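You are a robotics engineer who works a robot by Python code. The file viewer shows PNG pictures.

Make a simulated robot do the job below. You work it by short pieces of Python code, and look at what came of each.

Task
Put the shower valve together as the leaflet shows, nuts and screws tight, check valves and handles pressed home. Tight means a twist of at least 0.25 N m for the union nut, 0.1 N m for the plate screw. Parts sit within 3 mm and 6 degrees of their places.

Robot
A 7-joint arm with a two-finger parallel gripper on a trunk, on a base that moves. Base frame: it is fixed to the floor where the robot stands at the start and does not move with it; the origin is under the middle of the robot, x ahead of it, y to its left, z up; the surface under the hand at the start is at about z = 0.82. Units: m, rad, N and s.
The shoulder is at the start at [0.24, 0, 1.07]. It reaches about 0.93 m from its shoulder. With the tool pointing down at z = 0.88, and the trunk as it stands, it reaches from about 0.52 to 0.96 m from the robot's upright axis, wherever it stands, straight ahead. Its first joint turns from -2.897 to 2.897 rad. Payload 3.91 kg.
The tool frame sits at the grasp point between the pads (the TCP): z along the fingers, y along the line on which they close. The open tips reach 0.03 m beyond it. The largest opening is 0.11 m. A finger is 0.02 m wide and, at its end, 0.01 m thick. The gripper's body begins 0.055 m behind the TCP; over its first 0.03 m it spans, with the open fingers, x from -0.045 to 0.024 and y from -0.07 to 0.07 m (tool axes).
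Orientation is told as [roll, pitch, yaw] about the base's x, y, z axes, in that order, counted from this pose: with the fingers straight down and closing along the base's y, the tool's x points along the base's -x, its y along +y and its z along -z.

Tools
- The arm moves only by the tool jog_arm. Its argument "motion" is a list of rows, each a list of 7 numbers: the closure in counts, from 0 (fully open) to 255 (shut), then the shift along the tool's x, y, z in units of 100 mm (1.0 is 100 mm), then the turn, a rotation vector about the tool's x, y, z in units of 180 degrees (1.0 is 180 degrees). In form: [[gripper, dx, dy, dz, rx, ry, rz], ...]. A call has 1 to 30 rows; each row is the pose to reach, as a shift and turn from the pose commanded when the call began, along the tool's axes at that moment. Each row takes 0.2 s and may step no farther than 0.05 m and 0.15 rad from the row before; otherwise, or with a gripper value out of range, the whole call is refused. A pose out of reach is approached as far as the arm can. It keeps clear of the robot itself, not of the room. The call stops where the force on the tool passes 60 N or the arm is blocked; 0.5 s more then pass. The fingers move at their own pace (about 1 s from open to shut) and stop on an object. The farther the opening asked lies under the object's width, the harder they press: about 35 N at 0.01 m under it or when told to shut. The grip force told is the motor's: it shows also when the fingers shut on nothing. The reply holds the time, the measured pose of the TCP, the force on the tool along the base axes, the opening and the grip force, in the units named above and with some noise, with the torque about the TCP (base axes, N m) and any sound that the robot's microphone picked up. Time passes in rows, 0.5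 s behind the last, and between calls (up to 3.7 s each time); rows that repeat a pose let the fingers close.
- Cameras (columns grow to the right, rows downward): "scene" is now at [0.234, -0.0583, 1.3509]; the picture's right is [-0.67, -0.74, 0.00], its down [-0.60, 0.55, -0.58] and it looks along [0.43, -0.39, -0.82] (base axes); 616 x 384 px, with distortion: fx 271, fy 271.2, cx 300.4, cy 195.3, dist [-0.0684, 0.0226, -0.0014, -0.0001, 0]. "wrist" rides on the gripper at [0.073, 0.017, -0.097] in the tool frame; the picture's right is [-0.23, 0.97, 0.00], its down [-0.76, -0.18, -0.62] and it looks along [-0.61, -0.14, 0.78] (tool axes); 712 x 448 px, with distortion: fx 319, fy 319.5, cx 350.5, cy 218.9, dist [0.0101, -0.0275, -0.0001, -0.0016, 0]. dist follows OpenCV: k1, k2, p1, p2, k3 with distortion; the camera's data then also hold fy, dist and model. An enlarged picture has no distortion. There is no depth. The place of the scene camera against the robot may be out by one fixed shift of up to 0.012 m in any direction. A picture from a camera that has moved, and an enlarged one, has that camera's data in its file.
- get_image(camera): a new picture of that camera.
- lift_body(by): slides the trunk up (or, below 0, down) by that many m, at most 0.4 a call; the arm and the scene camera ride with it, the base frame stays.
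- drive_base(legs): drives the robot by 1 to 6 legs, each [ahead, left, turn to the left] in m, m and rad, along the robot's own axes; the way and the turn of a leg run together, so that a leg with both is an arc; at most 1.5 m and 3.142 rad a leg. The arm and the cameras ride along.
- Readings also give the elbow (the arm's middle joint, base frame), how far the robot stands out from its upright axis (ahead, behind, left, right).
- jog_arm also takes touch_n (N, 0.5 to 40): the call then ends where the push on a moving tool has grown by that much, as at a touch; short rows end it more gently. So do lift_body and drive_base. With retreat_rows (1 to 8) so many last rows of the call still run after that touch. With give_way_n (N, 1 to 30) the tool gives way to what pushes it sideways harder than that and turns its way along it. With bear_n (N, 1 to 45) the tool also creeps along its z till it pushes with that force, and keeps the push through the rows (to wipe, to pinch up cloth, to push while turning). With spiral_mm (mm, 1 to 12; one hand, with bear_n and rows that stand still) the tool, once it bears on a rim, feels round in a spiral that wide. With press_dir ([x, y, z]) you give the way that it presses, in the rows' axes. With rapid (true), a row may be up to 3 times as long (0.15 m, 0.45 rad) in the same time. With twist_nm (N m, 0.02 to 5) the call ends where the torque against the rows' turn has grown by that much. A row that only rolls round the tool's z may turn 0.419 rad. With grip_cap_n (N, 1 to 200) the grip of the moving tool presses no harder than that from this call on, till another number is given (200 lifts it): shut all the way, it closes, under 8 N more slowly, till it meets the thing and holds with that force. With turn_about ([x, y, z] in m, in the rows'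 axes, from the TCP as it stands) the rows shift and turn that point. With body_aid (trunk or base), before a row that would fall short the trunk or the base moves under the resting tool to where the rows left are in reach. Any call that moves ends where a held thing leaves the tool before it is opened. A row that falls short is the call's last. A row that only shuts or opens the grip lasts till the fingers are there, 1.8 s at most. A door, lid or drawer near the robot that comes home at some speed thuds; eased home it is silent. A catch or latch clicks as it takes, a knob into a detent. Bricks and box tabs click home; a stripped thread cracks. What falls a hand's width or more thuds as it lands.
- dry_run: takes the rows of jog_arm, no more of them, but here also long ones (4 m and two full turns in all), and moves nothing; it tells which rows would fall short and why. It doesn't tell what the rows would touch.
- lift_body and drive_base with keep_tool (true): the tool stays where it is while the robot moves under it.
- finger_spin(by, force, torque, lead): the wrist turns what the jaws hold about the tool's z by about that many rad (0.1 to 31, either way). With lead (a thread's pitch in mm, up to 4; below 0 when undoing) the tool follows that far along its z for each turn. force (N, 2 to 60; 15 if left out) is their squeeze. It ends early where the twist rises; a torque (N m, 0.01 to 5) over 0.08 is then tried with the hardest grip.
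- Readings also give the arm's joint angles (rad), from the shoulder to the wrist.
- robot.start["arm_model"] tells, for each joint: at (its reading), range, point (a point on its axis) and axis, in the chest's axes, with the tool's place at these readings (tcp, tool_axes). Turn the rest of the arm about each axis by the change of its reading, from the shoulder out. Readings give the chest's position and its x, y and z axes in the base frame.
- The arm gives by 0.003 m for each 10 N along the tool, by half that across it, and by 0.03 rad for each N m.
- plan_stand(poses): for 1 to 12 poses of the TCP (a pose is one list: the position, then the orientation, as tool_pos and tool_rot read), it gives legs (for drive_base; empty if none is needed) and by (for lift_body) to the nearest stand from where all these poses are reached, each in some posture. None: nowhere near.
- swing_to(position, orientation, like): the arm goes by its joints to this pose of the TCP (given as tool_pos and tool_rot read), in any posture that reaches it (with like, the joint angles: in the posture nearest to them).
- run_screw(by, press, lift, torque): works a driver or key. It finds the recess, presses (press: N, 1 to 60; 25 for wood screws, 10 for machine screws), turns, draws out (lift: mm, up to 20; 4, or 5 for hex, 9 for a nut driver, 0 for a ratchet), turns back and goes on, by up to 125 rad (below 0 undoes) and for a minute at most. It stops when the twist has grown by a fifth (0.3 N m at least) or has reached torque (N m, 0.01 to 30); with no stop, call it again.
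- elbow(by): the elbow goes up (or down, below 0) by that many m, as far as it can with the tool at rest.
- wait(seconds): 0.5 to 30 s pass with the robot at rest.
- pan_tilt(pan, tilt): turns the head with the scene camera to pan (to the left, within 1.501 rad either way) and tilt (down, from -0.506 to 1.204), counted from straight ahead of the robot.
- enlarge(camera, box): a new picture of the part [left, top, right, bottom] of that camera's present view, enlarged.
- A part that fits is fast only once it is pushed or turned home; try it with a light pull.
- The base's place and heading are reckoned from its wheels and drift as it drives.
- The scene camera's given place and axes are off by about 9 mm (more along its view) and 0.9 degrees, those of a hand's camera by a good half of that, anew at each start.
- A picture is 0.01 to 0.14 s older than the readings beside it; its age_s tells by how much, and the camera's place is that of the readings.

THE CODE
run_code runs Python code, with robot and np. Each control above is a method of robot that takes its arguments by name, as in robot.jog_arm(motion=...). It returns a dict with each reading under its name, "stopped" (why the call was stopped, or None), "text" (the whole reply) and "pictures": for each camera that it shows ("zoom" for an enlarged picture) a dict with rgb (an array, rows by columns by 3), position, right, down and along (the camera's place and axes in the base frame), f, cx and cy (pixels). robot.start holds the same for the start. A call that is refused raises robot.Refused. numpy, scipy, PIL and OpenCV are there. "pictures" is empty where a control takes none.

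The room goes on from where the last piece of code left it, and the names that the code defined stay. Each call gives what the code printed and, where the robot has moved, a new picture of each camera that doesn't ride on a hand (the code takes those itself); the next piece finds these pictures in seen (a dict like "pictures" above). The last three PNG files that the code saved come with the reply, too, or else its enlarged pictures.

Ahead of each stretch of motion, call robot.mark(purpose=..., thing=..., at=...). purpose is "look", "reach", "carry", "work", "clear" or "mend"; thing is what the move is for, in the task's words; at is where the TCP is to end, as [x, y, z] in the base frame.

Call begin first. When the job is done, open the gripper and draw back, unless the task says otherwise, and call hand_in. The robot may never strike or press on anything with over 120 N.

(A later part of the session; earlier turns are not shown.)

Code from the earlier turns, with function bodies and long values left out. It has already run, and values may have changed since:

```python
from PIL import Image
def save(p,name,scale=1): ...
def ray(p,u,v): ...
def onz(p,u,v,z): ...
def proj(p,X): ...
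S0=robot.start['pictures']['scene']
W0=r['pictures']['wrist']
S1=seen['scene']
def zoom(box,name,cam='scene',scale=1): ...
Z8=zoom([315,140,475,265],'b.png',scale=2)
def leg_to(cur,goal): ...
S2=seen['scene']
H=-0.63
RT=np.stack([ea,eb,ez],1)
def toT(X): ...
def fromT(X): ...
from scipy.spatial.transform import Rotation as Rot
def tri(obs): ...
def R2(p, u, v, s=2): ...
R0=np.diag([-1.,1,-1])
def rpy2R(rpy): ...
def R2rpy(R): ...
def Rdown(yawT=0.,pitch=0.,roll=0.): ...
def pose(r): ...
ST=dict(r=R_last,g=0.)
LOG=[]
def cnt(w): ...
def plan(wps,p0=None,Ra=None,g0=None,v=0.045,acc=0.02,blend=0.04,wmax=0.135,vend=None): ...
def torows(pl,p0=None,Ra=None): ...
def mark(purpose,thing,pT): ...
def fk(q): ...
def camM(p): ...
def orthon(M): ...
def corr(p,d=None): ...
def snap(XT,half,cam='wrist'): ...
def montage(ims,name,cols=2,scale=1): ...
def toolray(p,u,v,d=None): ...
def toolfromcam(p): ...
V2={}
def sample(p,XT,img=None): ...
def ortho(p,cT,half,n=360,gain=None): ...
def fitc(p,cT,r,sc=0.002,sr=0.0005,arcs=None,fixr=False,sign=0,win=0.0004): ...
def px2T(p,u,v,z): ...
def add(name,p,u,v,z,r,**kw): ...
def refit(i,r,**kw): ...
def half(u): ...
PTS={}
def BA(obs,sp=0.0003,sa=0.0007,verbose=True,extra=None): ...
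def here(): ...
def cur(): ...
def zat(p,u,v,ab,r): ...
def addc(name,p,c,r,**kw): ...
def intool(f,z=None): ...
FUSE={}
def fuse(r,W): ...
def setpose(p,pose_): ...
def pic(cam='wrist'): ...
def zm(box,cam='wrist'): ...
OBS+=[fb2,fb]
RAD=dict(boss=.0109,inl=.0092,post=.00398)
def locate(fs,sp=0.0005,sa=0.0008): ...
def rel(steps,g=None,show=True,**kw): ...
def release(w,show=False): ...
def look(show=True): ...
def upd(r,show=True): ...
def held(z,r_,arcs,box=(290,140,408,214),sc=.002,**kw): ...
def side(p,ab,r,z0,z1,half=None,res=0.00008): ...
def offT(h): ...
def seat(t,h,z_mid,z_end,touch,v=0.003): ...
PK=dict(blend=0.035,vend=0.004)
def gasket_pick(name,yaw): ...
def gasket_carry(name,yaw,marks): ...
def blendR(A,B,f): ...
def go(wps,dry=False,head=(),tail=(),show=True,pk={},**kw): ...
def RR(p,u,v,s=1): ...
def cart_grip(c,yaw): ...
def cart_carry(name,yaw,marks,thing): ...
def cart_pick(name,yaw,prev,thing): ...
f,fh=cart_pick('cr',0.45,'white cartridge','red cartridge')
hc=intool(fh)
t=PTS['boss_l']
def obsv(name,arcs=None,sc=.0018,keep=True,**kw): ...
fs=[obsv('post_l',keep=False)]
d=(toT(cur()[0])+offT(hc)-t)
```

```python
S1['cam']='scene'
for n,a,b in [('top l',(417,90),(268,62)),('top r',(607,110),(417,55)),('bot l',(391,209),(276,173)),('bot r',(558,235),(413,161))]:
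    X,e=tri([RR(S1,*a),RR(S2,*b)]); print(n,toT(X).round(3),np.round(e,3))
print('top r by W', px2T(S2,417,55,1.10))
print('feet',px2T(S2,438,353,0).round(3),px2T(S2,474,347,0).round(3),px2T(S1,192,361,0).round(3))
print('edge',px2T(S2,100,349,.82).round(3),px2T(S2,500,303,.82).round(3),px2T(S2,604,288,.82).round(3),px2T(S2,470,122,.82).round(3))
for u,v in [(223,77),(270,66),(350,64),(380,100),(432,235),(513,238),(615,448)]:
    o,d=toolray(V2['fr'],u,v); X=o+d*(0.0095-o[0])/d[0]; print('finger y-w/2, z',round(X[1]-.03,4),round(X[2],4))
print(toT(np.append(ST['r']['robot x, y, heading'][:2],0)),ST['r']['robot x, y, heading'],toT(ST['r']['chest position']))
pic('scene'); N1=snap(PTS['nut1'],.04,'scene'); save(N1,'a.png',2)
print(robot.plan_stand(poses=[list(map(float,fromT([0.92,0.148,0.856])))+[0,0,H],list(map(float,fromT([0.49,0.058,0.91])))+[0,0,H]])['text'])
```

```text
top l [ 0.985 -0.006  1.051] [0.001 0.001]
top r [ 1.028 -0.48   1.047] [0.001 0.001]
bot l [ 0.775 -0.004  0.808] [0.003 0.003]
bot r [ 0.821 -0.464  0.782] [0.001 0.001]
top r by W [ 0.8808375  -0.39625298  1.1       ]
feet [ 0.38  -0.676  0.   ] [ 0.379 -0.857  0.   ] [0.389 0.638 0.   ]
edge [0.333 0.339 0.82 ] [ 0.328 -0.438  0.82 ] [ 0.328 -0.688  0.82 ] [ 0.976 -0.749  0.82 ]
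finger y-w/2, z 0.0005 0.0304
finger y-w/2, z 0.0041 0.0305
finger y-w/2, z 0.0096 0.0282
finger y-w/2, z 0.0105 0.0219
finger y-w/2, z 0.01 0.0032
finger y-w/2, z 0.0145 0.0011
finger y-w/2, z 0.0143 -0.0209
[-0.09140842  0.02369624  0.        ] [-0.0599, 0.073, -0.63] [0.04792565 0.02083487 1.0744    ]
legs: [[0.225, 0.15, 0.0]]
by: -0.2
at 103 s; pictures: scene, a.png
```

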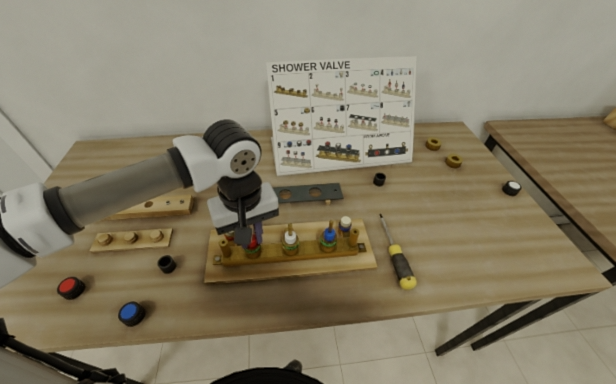

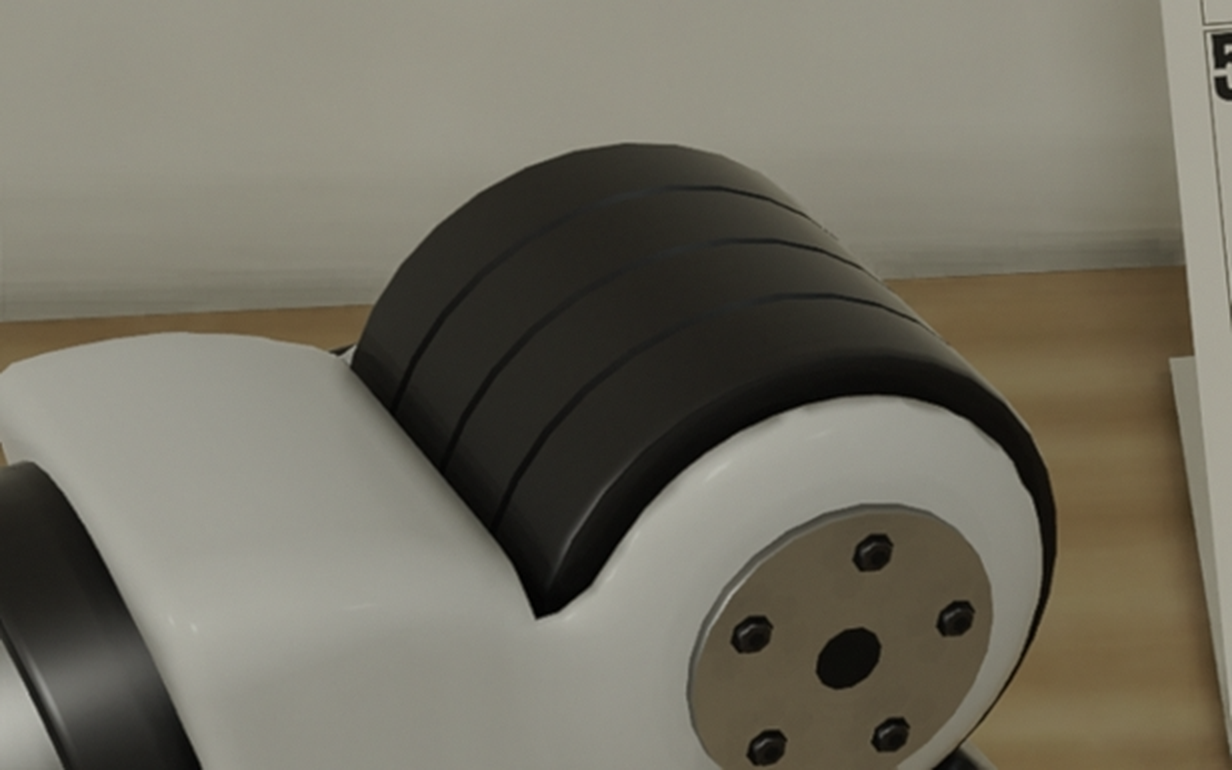

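```python
print('back edge',px2T(N1,0,half(321),.82).round(3),px2T(N1,half(1180),half(267),.82).round(3))
W0c=dict(W0); W0c['cam']='wrist'
im=Image.fromarray(W0['rgb']).crop((420,200,712,380)).resize((1168,720),Image.LANCZOS); im.save('a.png')
Zw=zm([455,105,558,169],'scene'); save(Zw,'b.png',2)
Z8['cam']='scene'; c=px2T(Z8,half(284),half(107),.838); print('nut1 from first view',c.round(4), 'edge',px2T(Z8,half(284),half(49),.82).round(3))
S0['cam']='scene'; Image.fromarray(S1['rgb']).crop((0,60,240,300)).resize((960,960),Image.LANCZOS).save('c.png')
```

```text
back edge [1.002 0.336 0.82 ] [ 0.996 -0.003  0.82 ]
nut1 from first view [0.9236 0.1591 0.838 ] edge [0.999 0.168 0.82 ]
at 103 s; pictures: a.png, b.png, c.png
```

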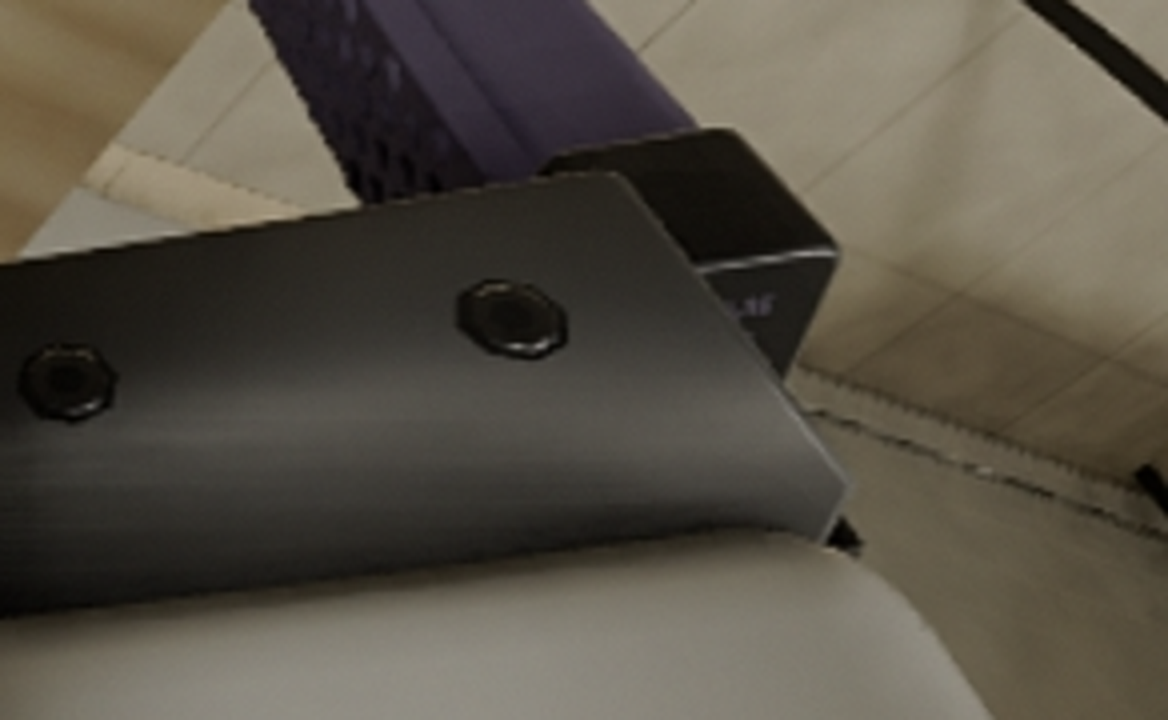

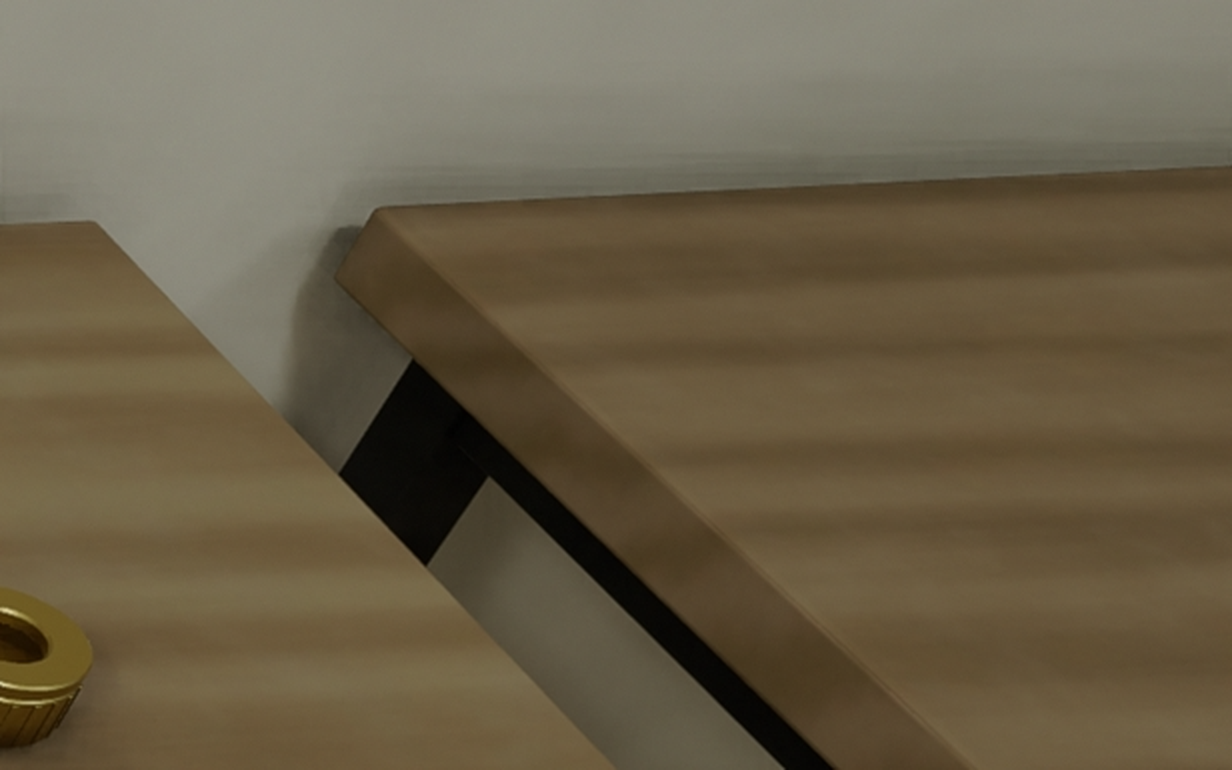

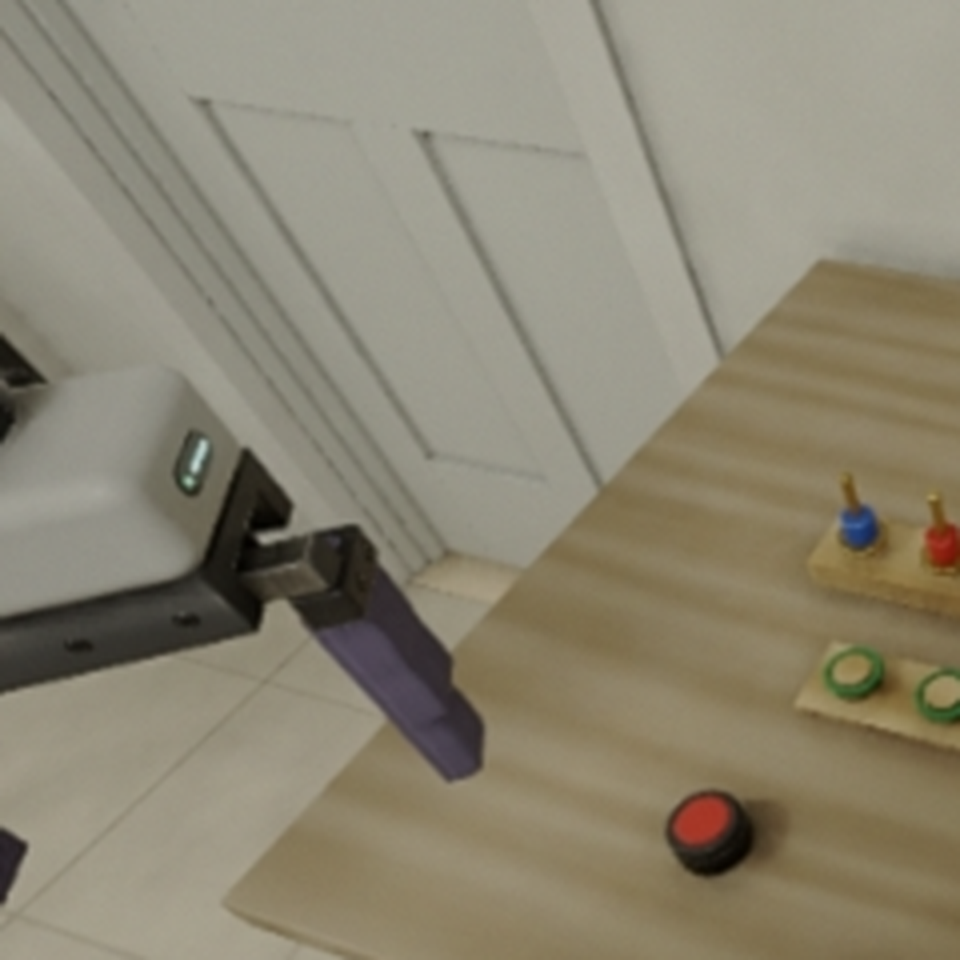

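```python
p0=toT(cur()[0])
mark('clear','red cartridge',[p0[0],p0[1],1.0]); release(0.042)
go([([p0[0],p0[1],1.0],Rdown(0.25),cnt(0.05))],pk=dict(vend=0.02))
def drive(aT,bT,dh=0.,**kw):
    x,y,h=ST['r']['robot x, y, heading']; g=fromT([aT,bT,0])
    leg=leg_to([x,y,h],[g[0],g[1],H+dh]); print('leg',np.round(leg,3))
    _,Rm=cur(); r=robot.drive_base(legs=[leg],**kw); upd(r); look()
    x2,y2,h2=r['robot x, y, heading']; print('base T',toT([x2,y2,0]).round(4),'heading',round(h2-H,4))
    if not kw.get('keep_tool'): ST['Rc']=blendR(Rot.from_rotvec([0,0,h2-h]).as_matrix()@ST['Rc'],cur()[1],0.3)
    return r
mark('reach','union nut',[0.92,0.148,0.856])
r=drive(-0.014,0.19)
save(ST['wrist'],'a.png',2)
```

```text
> mean force: [-0.3, 0.23, 0.43]
t 105.8 F [ 0.1  0.4 -0.4] M [-0.03  0.02  0.  ] w 0.0499 gf 0.0 q [-1.297, 1.817, 1.279, 2.267, 1.194, 1.63, 1.869]
  fused [0.4897 0.0569 1.0006] [0.0019 0.0024 0.2533]
leg [0.077 0.166 0.   ]
t 107.8 F [ 0.3 -0.2 -0.5] M [ 0.05 -0.   -0.02] w 0.0499 gf 0.1 q [-1.297, 1.817, 1.279, 2.267, 1.194, 1.63, 1.869]
  fused [0.5668 0.2192 1.0003] [0.0017 0.0017 0.2517]
base T [-0.0139  0.1863  0.    ] heading -0.002
at 108 s; pictures: scene, a.png
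```

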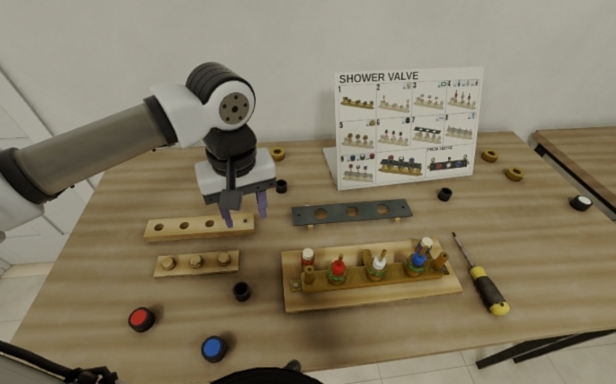

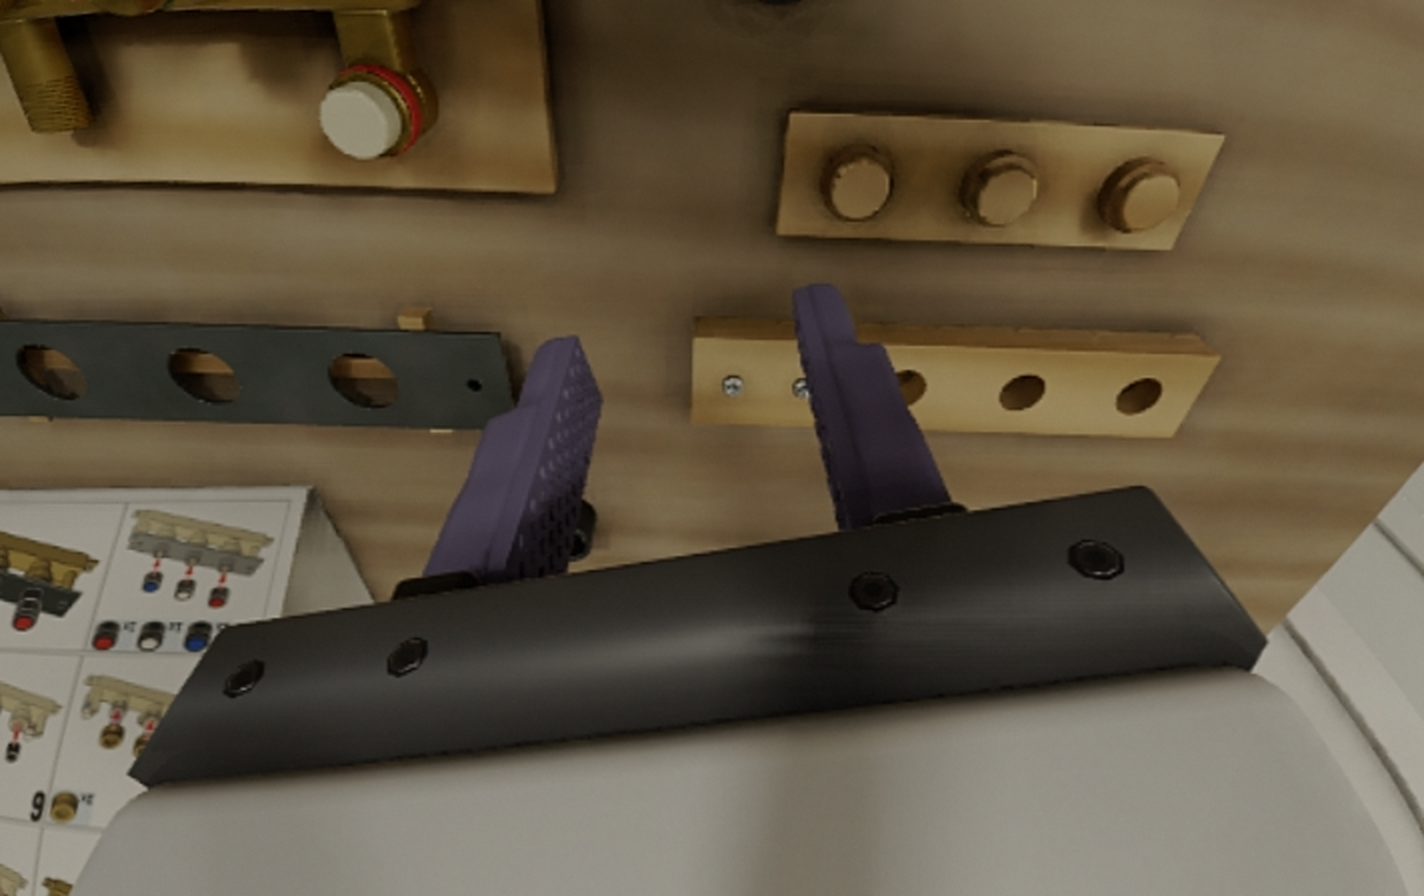

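```python
def shiftall(pairs):
    A=np.array([PTS[n][:2] for n,_ in pairs]); B=np.array([c[:2] for _,c in pairs]); a0=A.mean(0); b0=B.mean(0)
    th=0.
    if len(pairs)>1:
        Hm=(A-a0).T@(B-b0); th=np.arctan2(Hm[0,1]-Hm[1,0],Hm[0,0]+Hm[1,1])
    Rz=np.array([[np.cos(th),-np.sin(th)],[np.sin(th),np.cos(th)]])
    for k in PTS: PTS[k]=np.append(Rz@(PTS[k][:2]-a0)+b0,PTS[k][2])
    print('drift mm',((b0-a0)*1e3).round(2),'turn',round(th,4),'rest',[((PTS[n][:2]-c[:2])*1e3).round(2) for n,c in pairs])
def scenefit(n,r_,sc=.006,half=.02,**kw):
    f=fitc(snap(PTS[n],half,'scene'),PTS[n],r_,sr=r_*.02,sc=sc,win=.0002,**kw); print(n,f['c'].round(4),((f['c']-PTS[n])*1e3).round(2),round(f['r'],5),round(f['err'],3)); return f
pic('scene')
fl=scenefit('post_l',.0040,sc=.005); fr=scenefit('post_r',.0040,sc=.005)
N1=snap(PTS['nut1'],.04,'scene'); save(N1,'b.png',2)
Vp=snap(PTS['s2'],.02); fsx=fitc(Vp,PTS['s2'],.0036,sr=.0004,sc=.004); print(fsx['c'],fsx['r'])
Vpl=zm([130,150,278,243]); save(Vpl,'c.png',2)
montage([fl['im'],fr['im'],fsx['im']],'a.png',3)
```

```text
post_l [0.4914 0.1118 0.8992] [ 0.24 -0.98  0.  ] 0.00393 0.014
post_r [ 0.488  -0.1582  0.8992] [ 0.22 -0.94  0.  ] 0.00389 0.018
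[0.66415385 0.23981342 0.845393  ] 0.0035420073149959393
at 108 s; pictures: b.png, c.png, a.png
```

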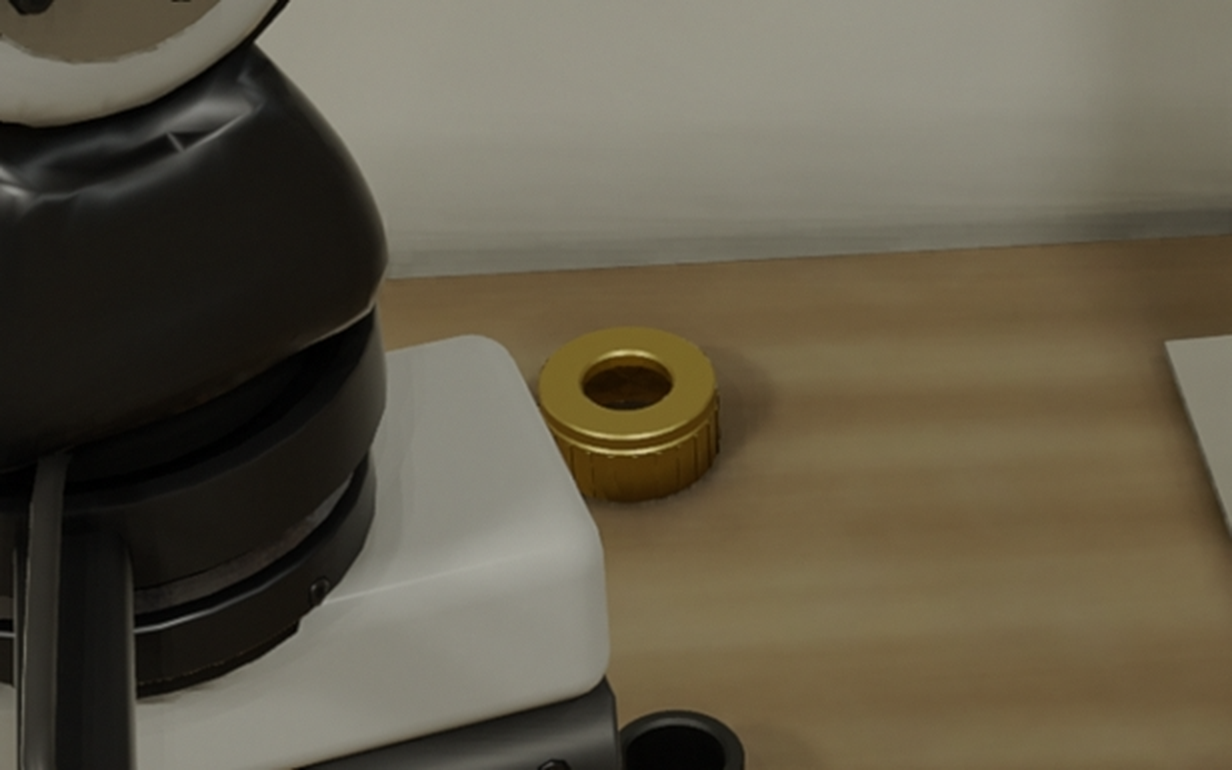

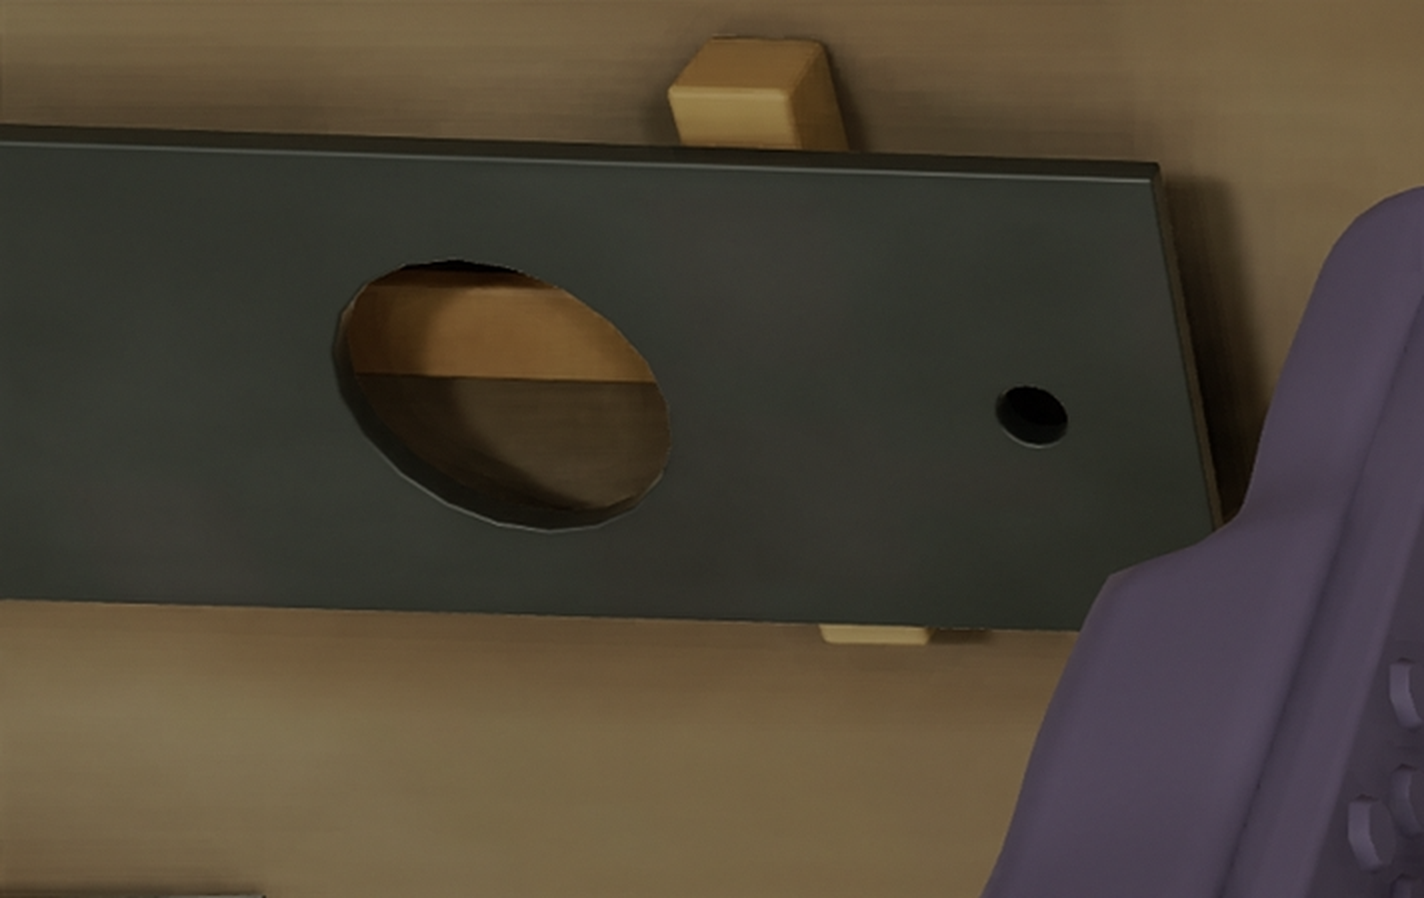

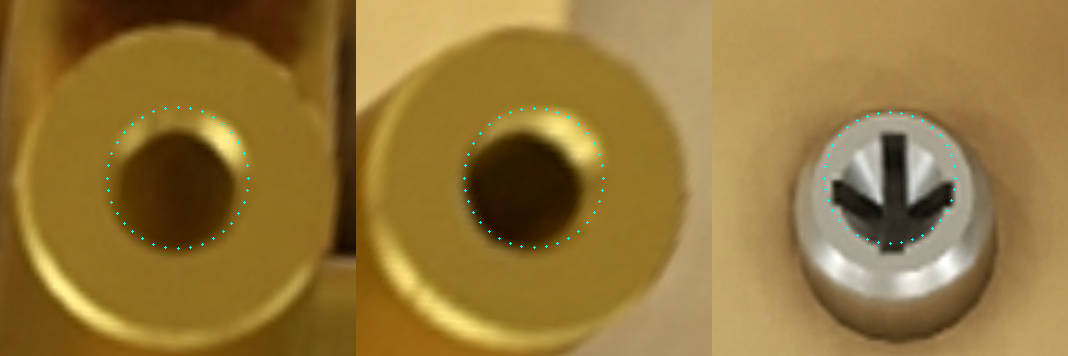

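```python
shiftall([('post_l',fl['c']),('post_r',fr['c'])]); OBS_A=list(OBS); OBS.clear()
c=px2T(N1,half(627),half(381),.840); f=fitc(N1,c,.0125,sr=.0006,sc=.0015); print(f['c'],f['r'])
f2=fitc(N1,f['c'],.0228,sr=.001,sc=.001,arcs=[(-100,60)]); print(f2['c'],f2['r'])
montage([f['im'],f2['im'],side(N1,f['c'],.023,.812,.848)],'a.png',3)
PTS['nut1']=f['c']; t=f['c']
go([([t[0]-.05,t[1]+.01,0.965],Rdown(0),cnt(.065)),([t[0],t[1],0.925],),([t[0],t[1],0.853],)],dry=True)
```

```text
drift mm [ 0.23 -0.96] turn -0.0 rest [array([0.  , 0.02]), array([-0.  , -0.02])]
[0.92189506 0.1474232  0.84      ] 0.011726080724322073
[0.92267766 0.1472773  0.84      ] 0.022603332648309955
12 every row is in reach
at 108 s; pictures: scene
```

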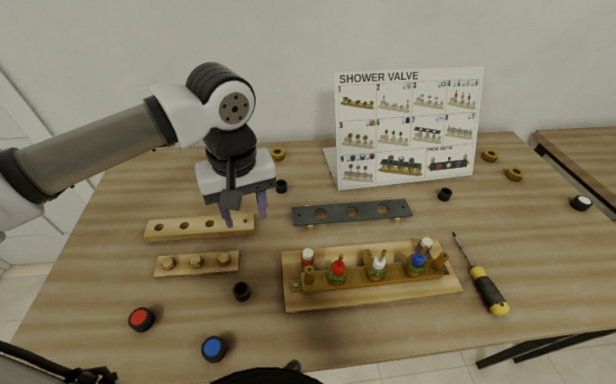

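View /workdir/runs/start0/a.png

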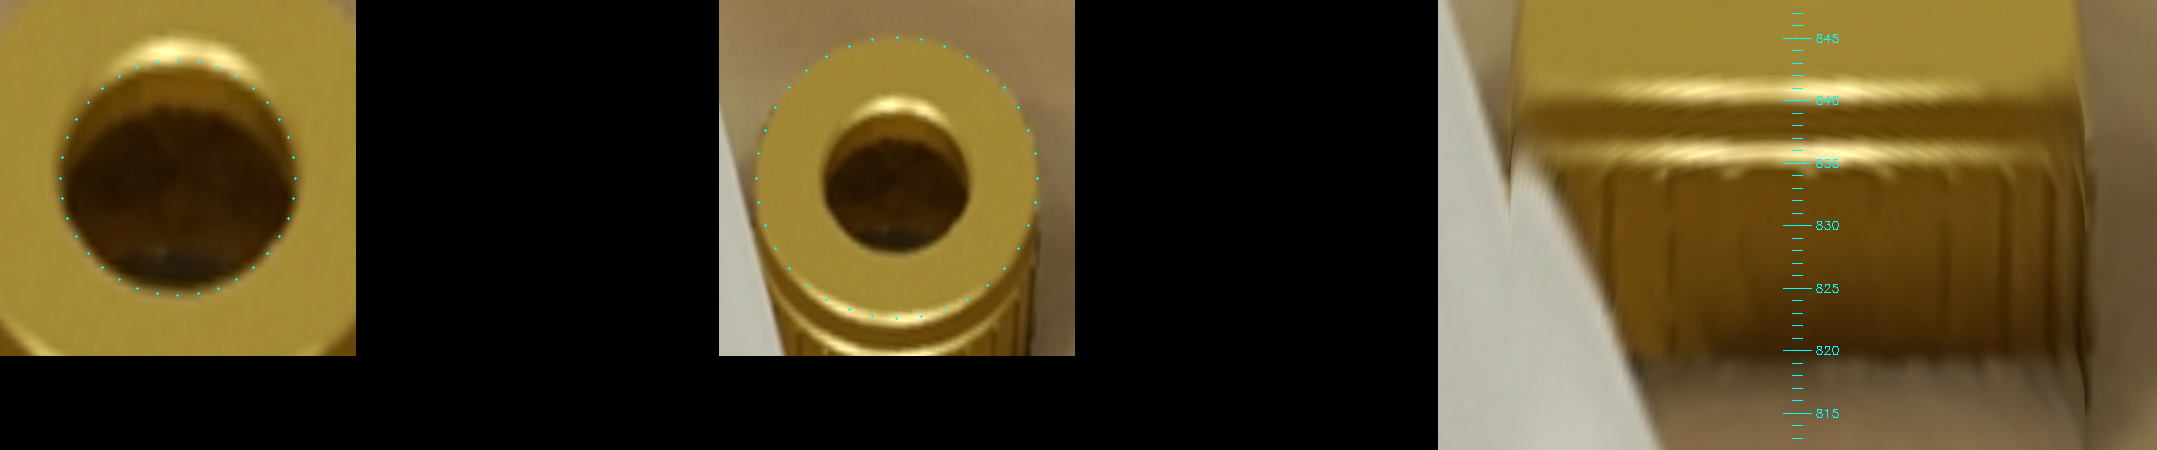

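```python
t=np.array([0.9218,0.1474,0.8408])
mark('reach','union nut',[t[0],t[1],0.854])
go([([t[0],t[1],0.95],Rdown(0),cnt(.066)),([t[0],t[1],0.880],)],pk=dict(blend=0.04,vend=0.004))
save(ST['wrist'],'a.png',2)
Vn=snap(t-[0,0,.008],.034); f=fitc(Vn,t,.0222,sr=.001,sc=.004,arcs=[(-50,50),(130,230)]); print(f['c'],f['r'])
f2=fitc(Vn,f['c'],.0125,sr=.0006,sc=.001); print(f2['c'],f2['r'])
montage([f['im'],f2['im']],'b.png',3); save(Vn,'c.png',2)
```

```text
t 110.8 F [ 0.2  0.3 -0.2] M [ 0.03  0.01 -0.05] w 0.0659 gf 0.1 q [-0.305, 1.611, 1.639, 0.71, 1.494, 1.562, 2.733]
  fused [0.9222 0.1482 0.8789] [0.0026 0.0039 0.0026]
[0.92031516 0.1470856  0.8408    ] 0.022859264413414248
[0.92028768 0.14744892 0.8408    ] 0.01182290748109942
at 111 s; pictures: scene, a.png, b.png, c.png
```

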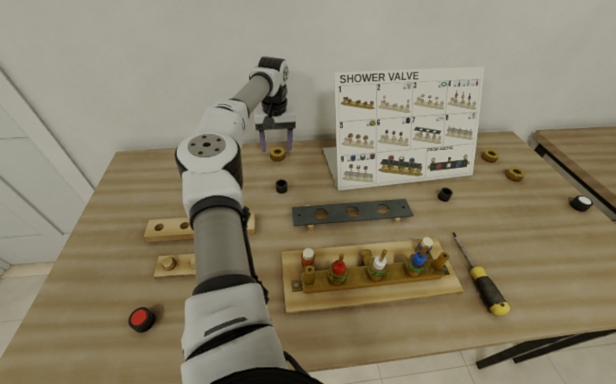

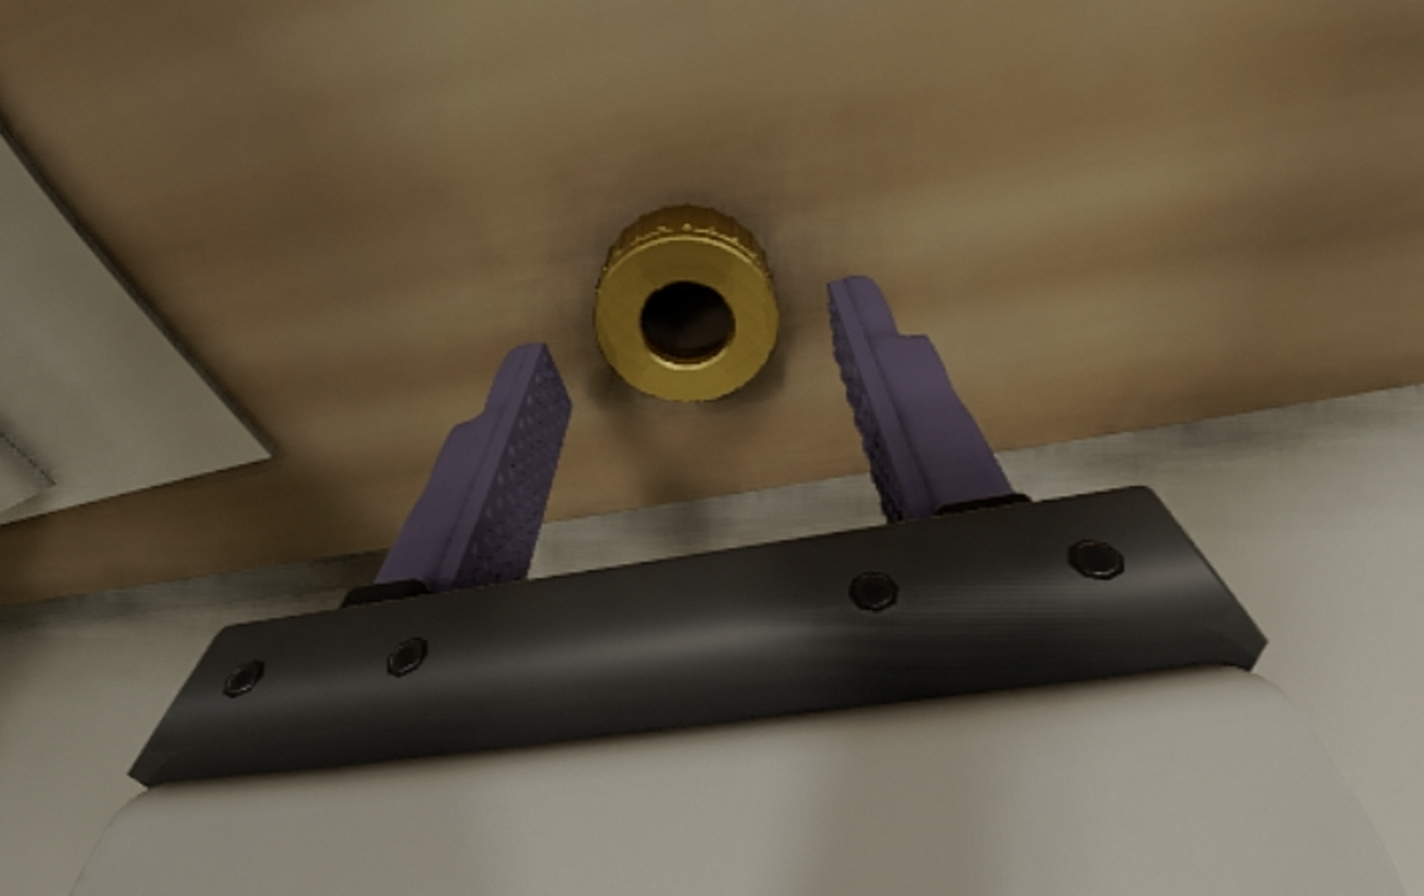

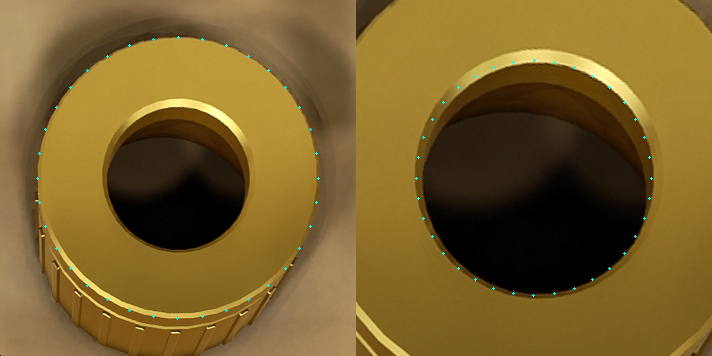

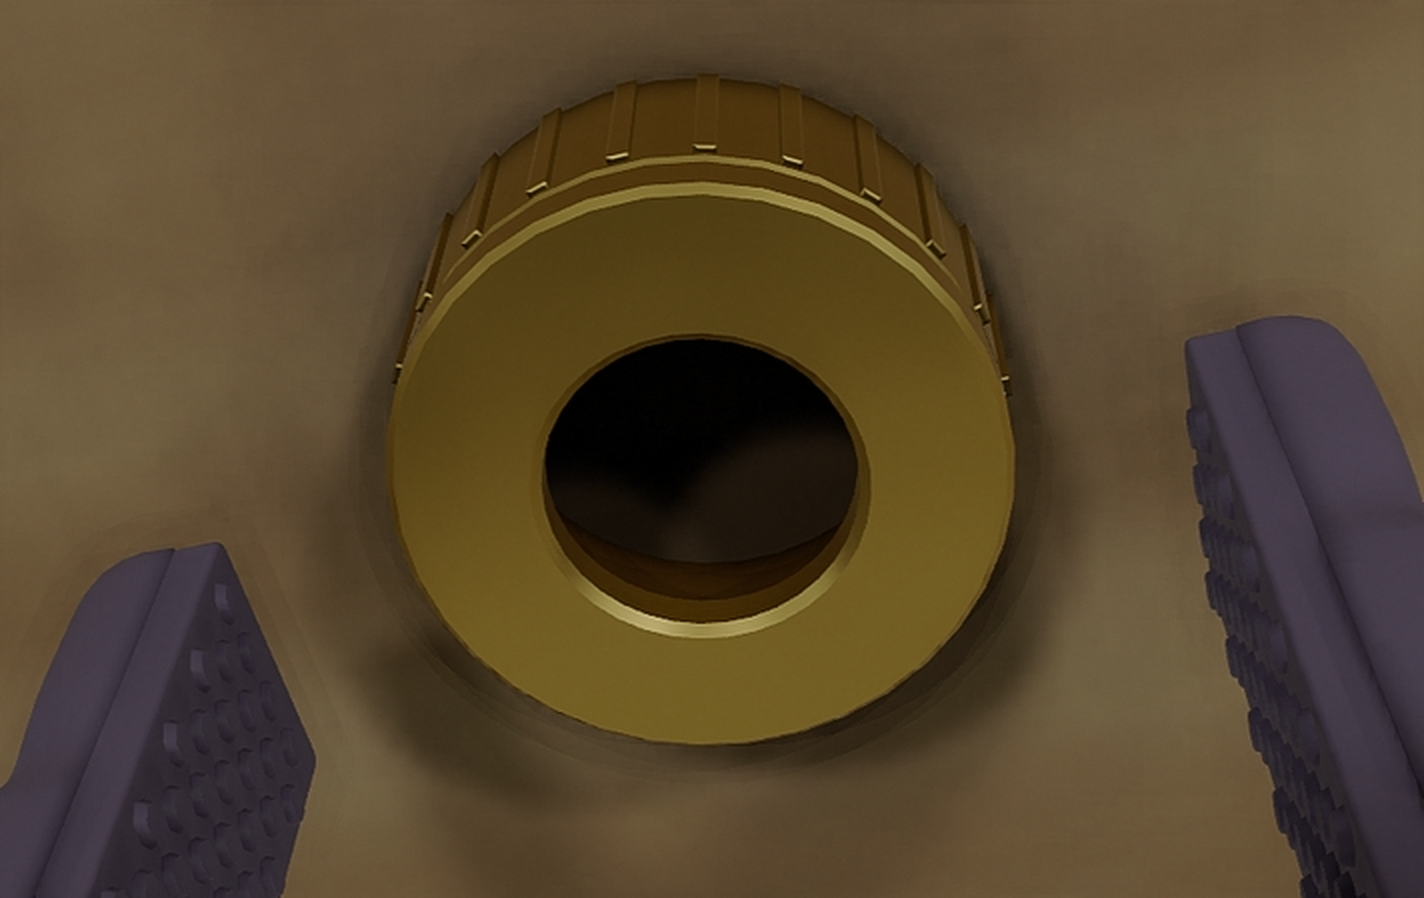

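```python
def scaled(f,r_):
    o=toT(corr(f['p'])['position']); return o+(f['c']-o)*r_/f['r']
def nut_grip(c,yaw):
    y=np.degrees(yaw)
    r=go([([c[0],c[1],0.854],None,cnt(0.058))],tail=(cnt(0.034),),pk=dict(acc=0.008,vend=0.003))
    assert 0.042<r['gripper_width']<0.048
    fh=held(toT(cur()[0])[2]-0.840,.023,[(-50+y,50+y),(130+y,230+y)],box=(255,120,443,255))
    return fh
c=scaled(f,.023); print(c)
fh=nut_grip(c,0); hn=intool(fh,.023); print(hn)
t=PTS['boss_l']; p0=toT(cur()[0])
mark('carry','union nut',[t[0],t[1],0.915])
go([([p0[0]-.003,p0[1],0.93],),([p0[0]-.12,p0[1]-.02,1.005],),([t[0],t[1],1.005],Rdown(0.3)),([t[0],t[1],0.960],)],pk=PK)
fs=[obsv('post_l')]; locate(fs)
print('nut - boss',(toT(cur()[0])+offT(hn)-t).round(4))
save(ST['wrist'],'a.png',2); montage([x['im'] for x in [fh]+fs],'b.png',4); save(zm([255,120,443,255]),'c.png',2)
```

```text
[0.92077382 0.14695863 0.83992755]
t 112.9 F [-0.4 -0.  -0.6] M [ 0.    0.   -0.02] w 0.0455 gf 35.8 q [-0.316, 1.58, 1.651, 0.733, 1.506, 1.527, 2.721]
  fused [0.9204 0.1478 0.855 ] [0.0019 0.0026 0.0027]
  held r 0.02267 in tool [-0.0015 -0.0004  0.015 ]
[-0.00268954 -0.00071628  0.01673707]
t 116.4 F [ 0.4 -0.3 -1.1] M [0.01 0.03 0.02] w 0.0455 gf 34.9 q [-0.841, 1.84, 1.342, 2.452, 1.222, 1.503, 1.208]
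  fused [0.4906 0.0556 0.9603] [-0.0012  0.004   0.2993]
post_l d(mm) [ 0.33 -0.17  0.  ] r 4.08 err 0.008
  located [0.4903 0.0558 0.9602] shift mm [-0.28  0.19 -0.07] cost 0.5
nut - boss [ 0.0024 -0.001   0.0594]
at 116 s; pictures: scene, a.png, b.png, c.png
```

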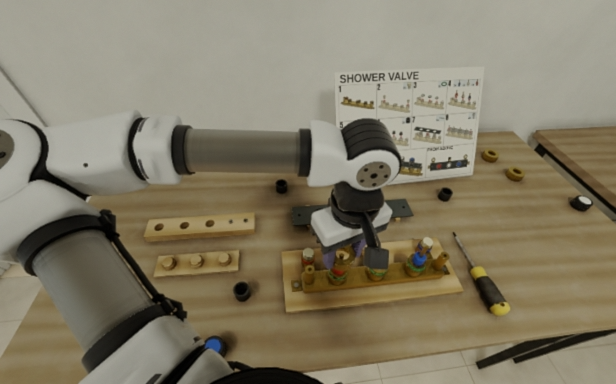

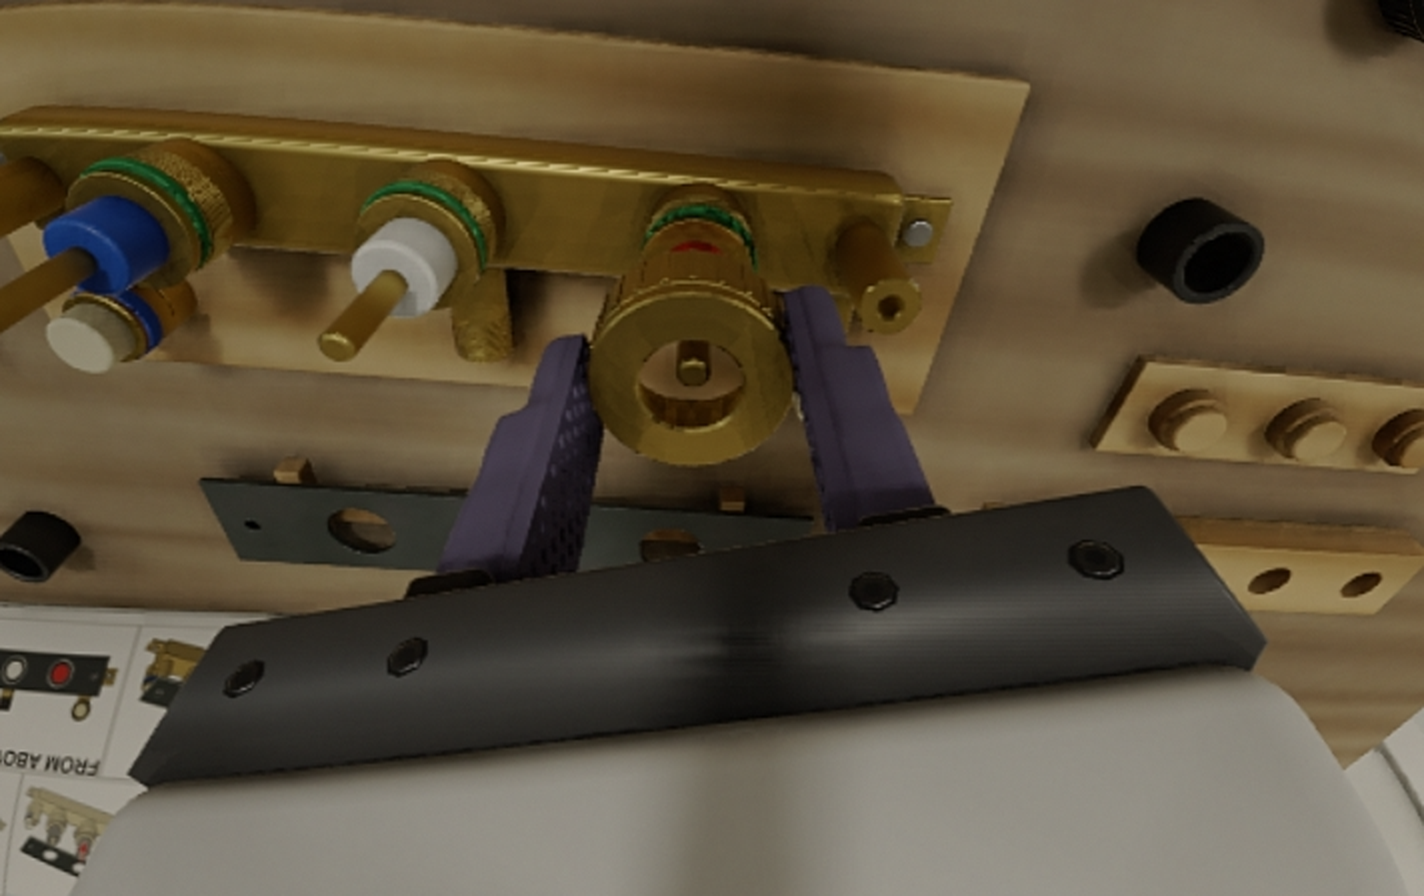

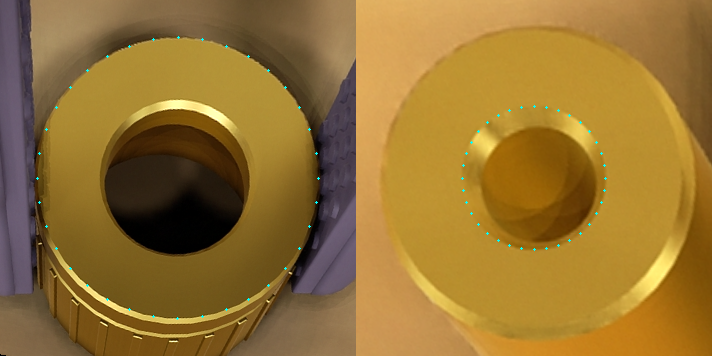

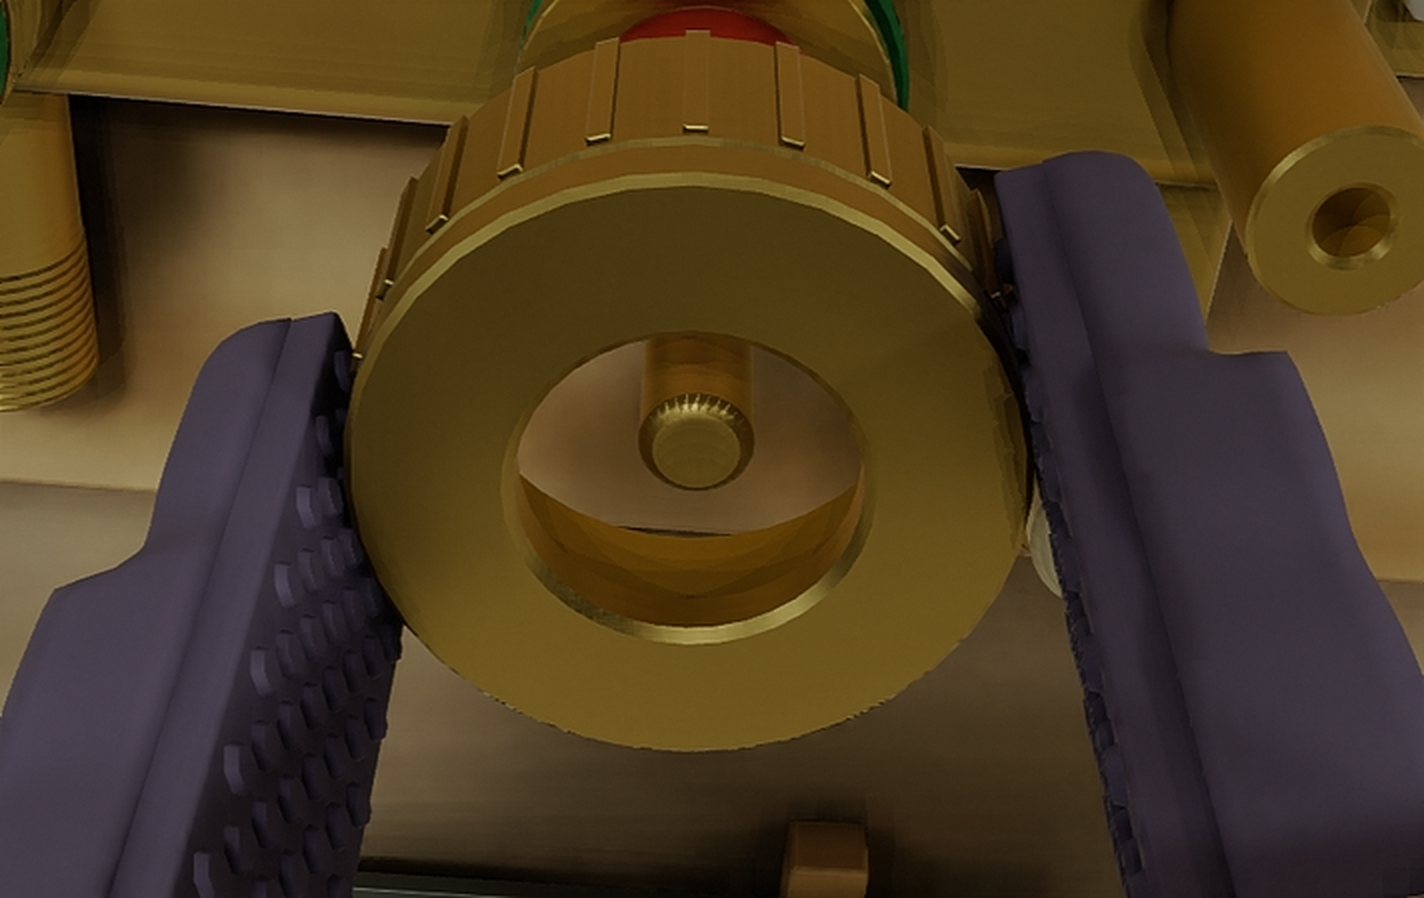

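```python
def nut_held(z,V=None):
    V=V or zm([255,120,443,255]); pt,Rt=FUSE[V['stop']][:2]; y=np.degrees(Rot.from_matrix(RT.T@Rt@R0.T).as_euler('xyz')[2])
    c=toT(pt+Rt@[0,0,z]); a=fitc(V,c,.0126,sr=.00015,sc=.003,win=.00012); b=fitc(V,a['c'],.0222,sr=.0002,sc=.0006,arcs=[(-40+y,40+y),(120+y,240+y)],win=.00012)
    print('  nut inner',round(a['r'],5),intool(a).round(4),round(a['err'],3),'outer',round(b['r'],5),intool(b).round(4),round(b['err'],3)); return a,b
a0=fitc(Vn,[0.9208,0.147,0.8407],.0126,sr=.00015,sc=.002,win=.00012); print(a0['c'],a0['r'],a0['err'])
a1,b1=nut_held(.0143,fh['p']); a2,b2=nut_held(.0143)
montage([a0['im'],a1['im'],b1['im'],a2['im'],b2['im'],side(fh['p'],a1['c'],.023,.815,.845,half=.012)],'a.png',3)
```

```text
[0.92072879 0.14689414 0.8407    ] 0.012481487935822341 0.007198622936106271
  nut inner 0.01239 [-0.0013 -0.0002  0.0143] 0.031 outer 0.02239 [-0.001  -0.0003  0.0143] 0.011
  nut inner 0.01257 [-0.0011 -0.0003  0.0143] 0.01 outer 0.02239 [-0.0011 -0.0003  0.0143] 0.011
at 116 s; pictures: a.png
```

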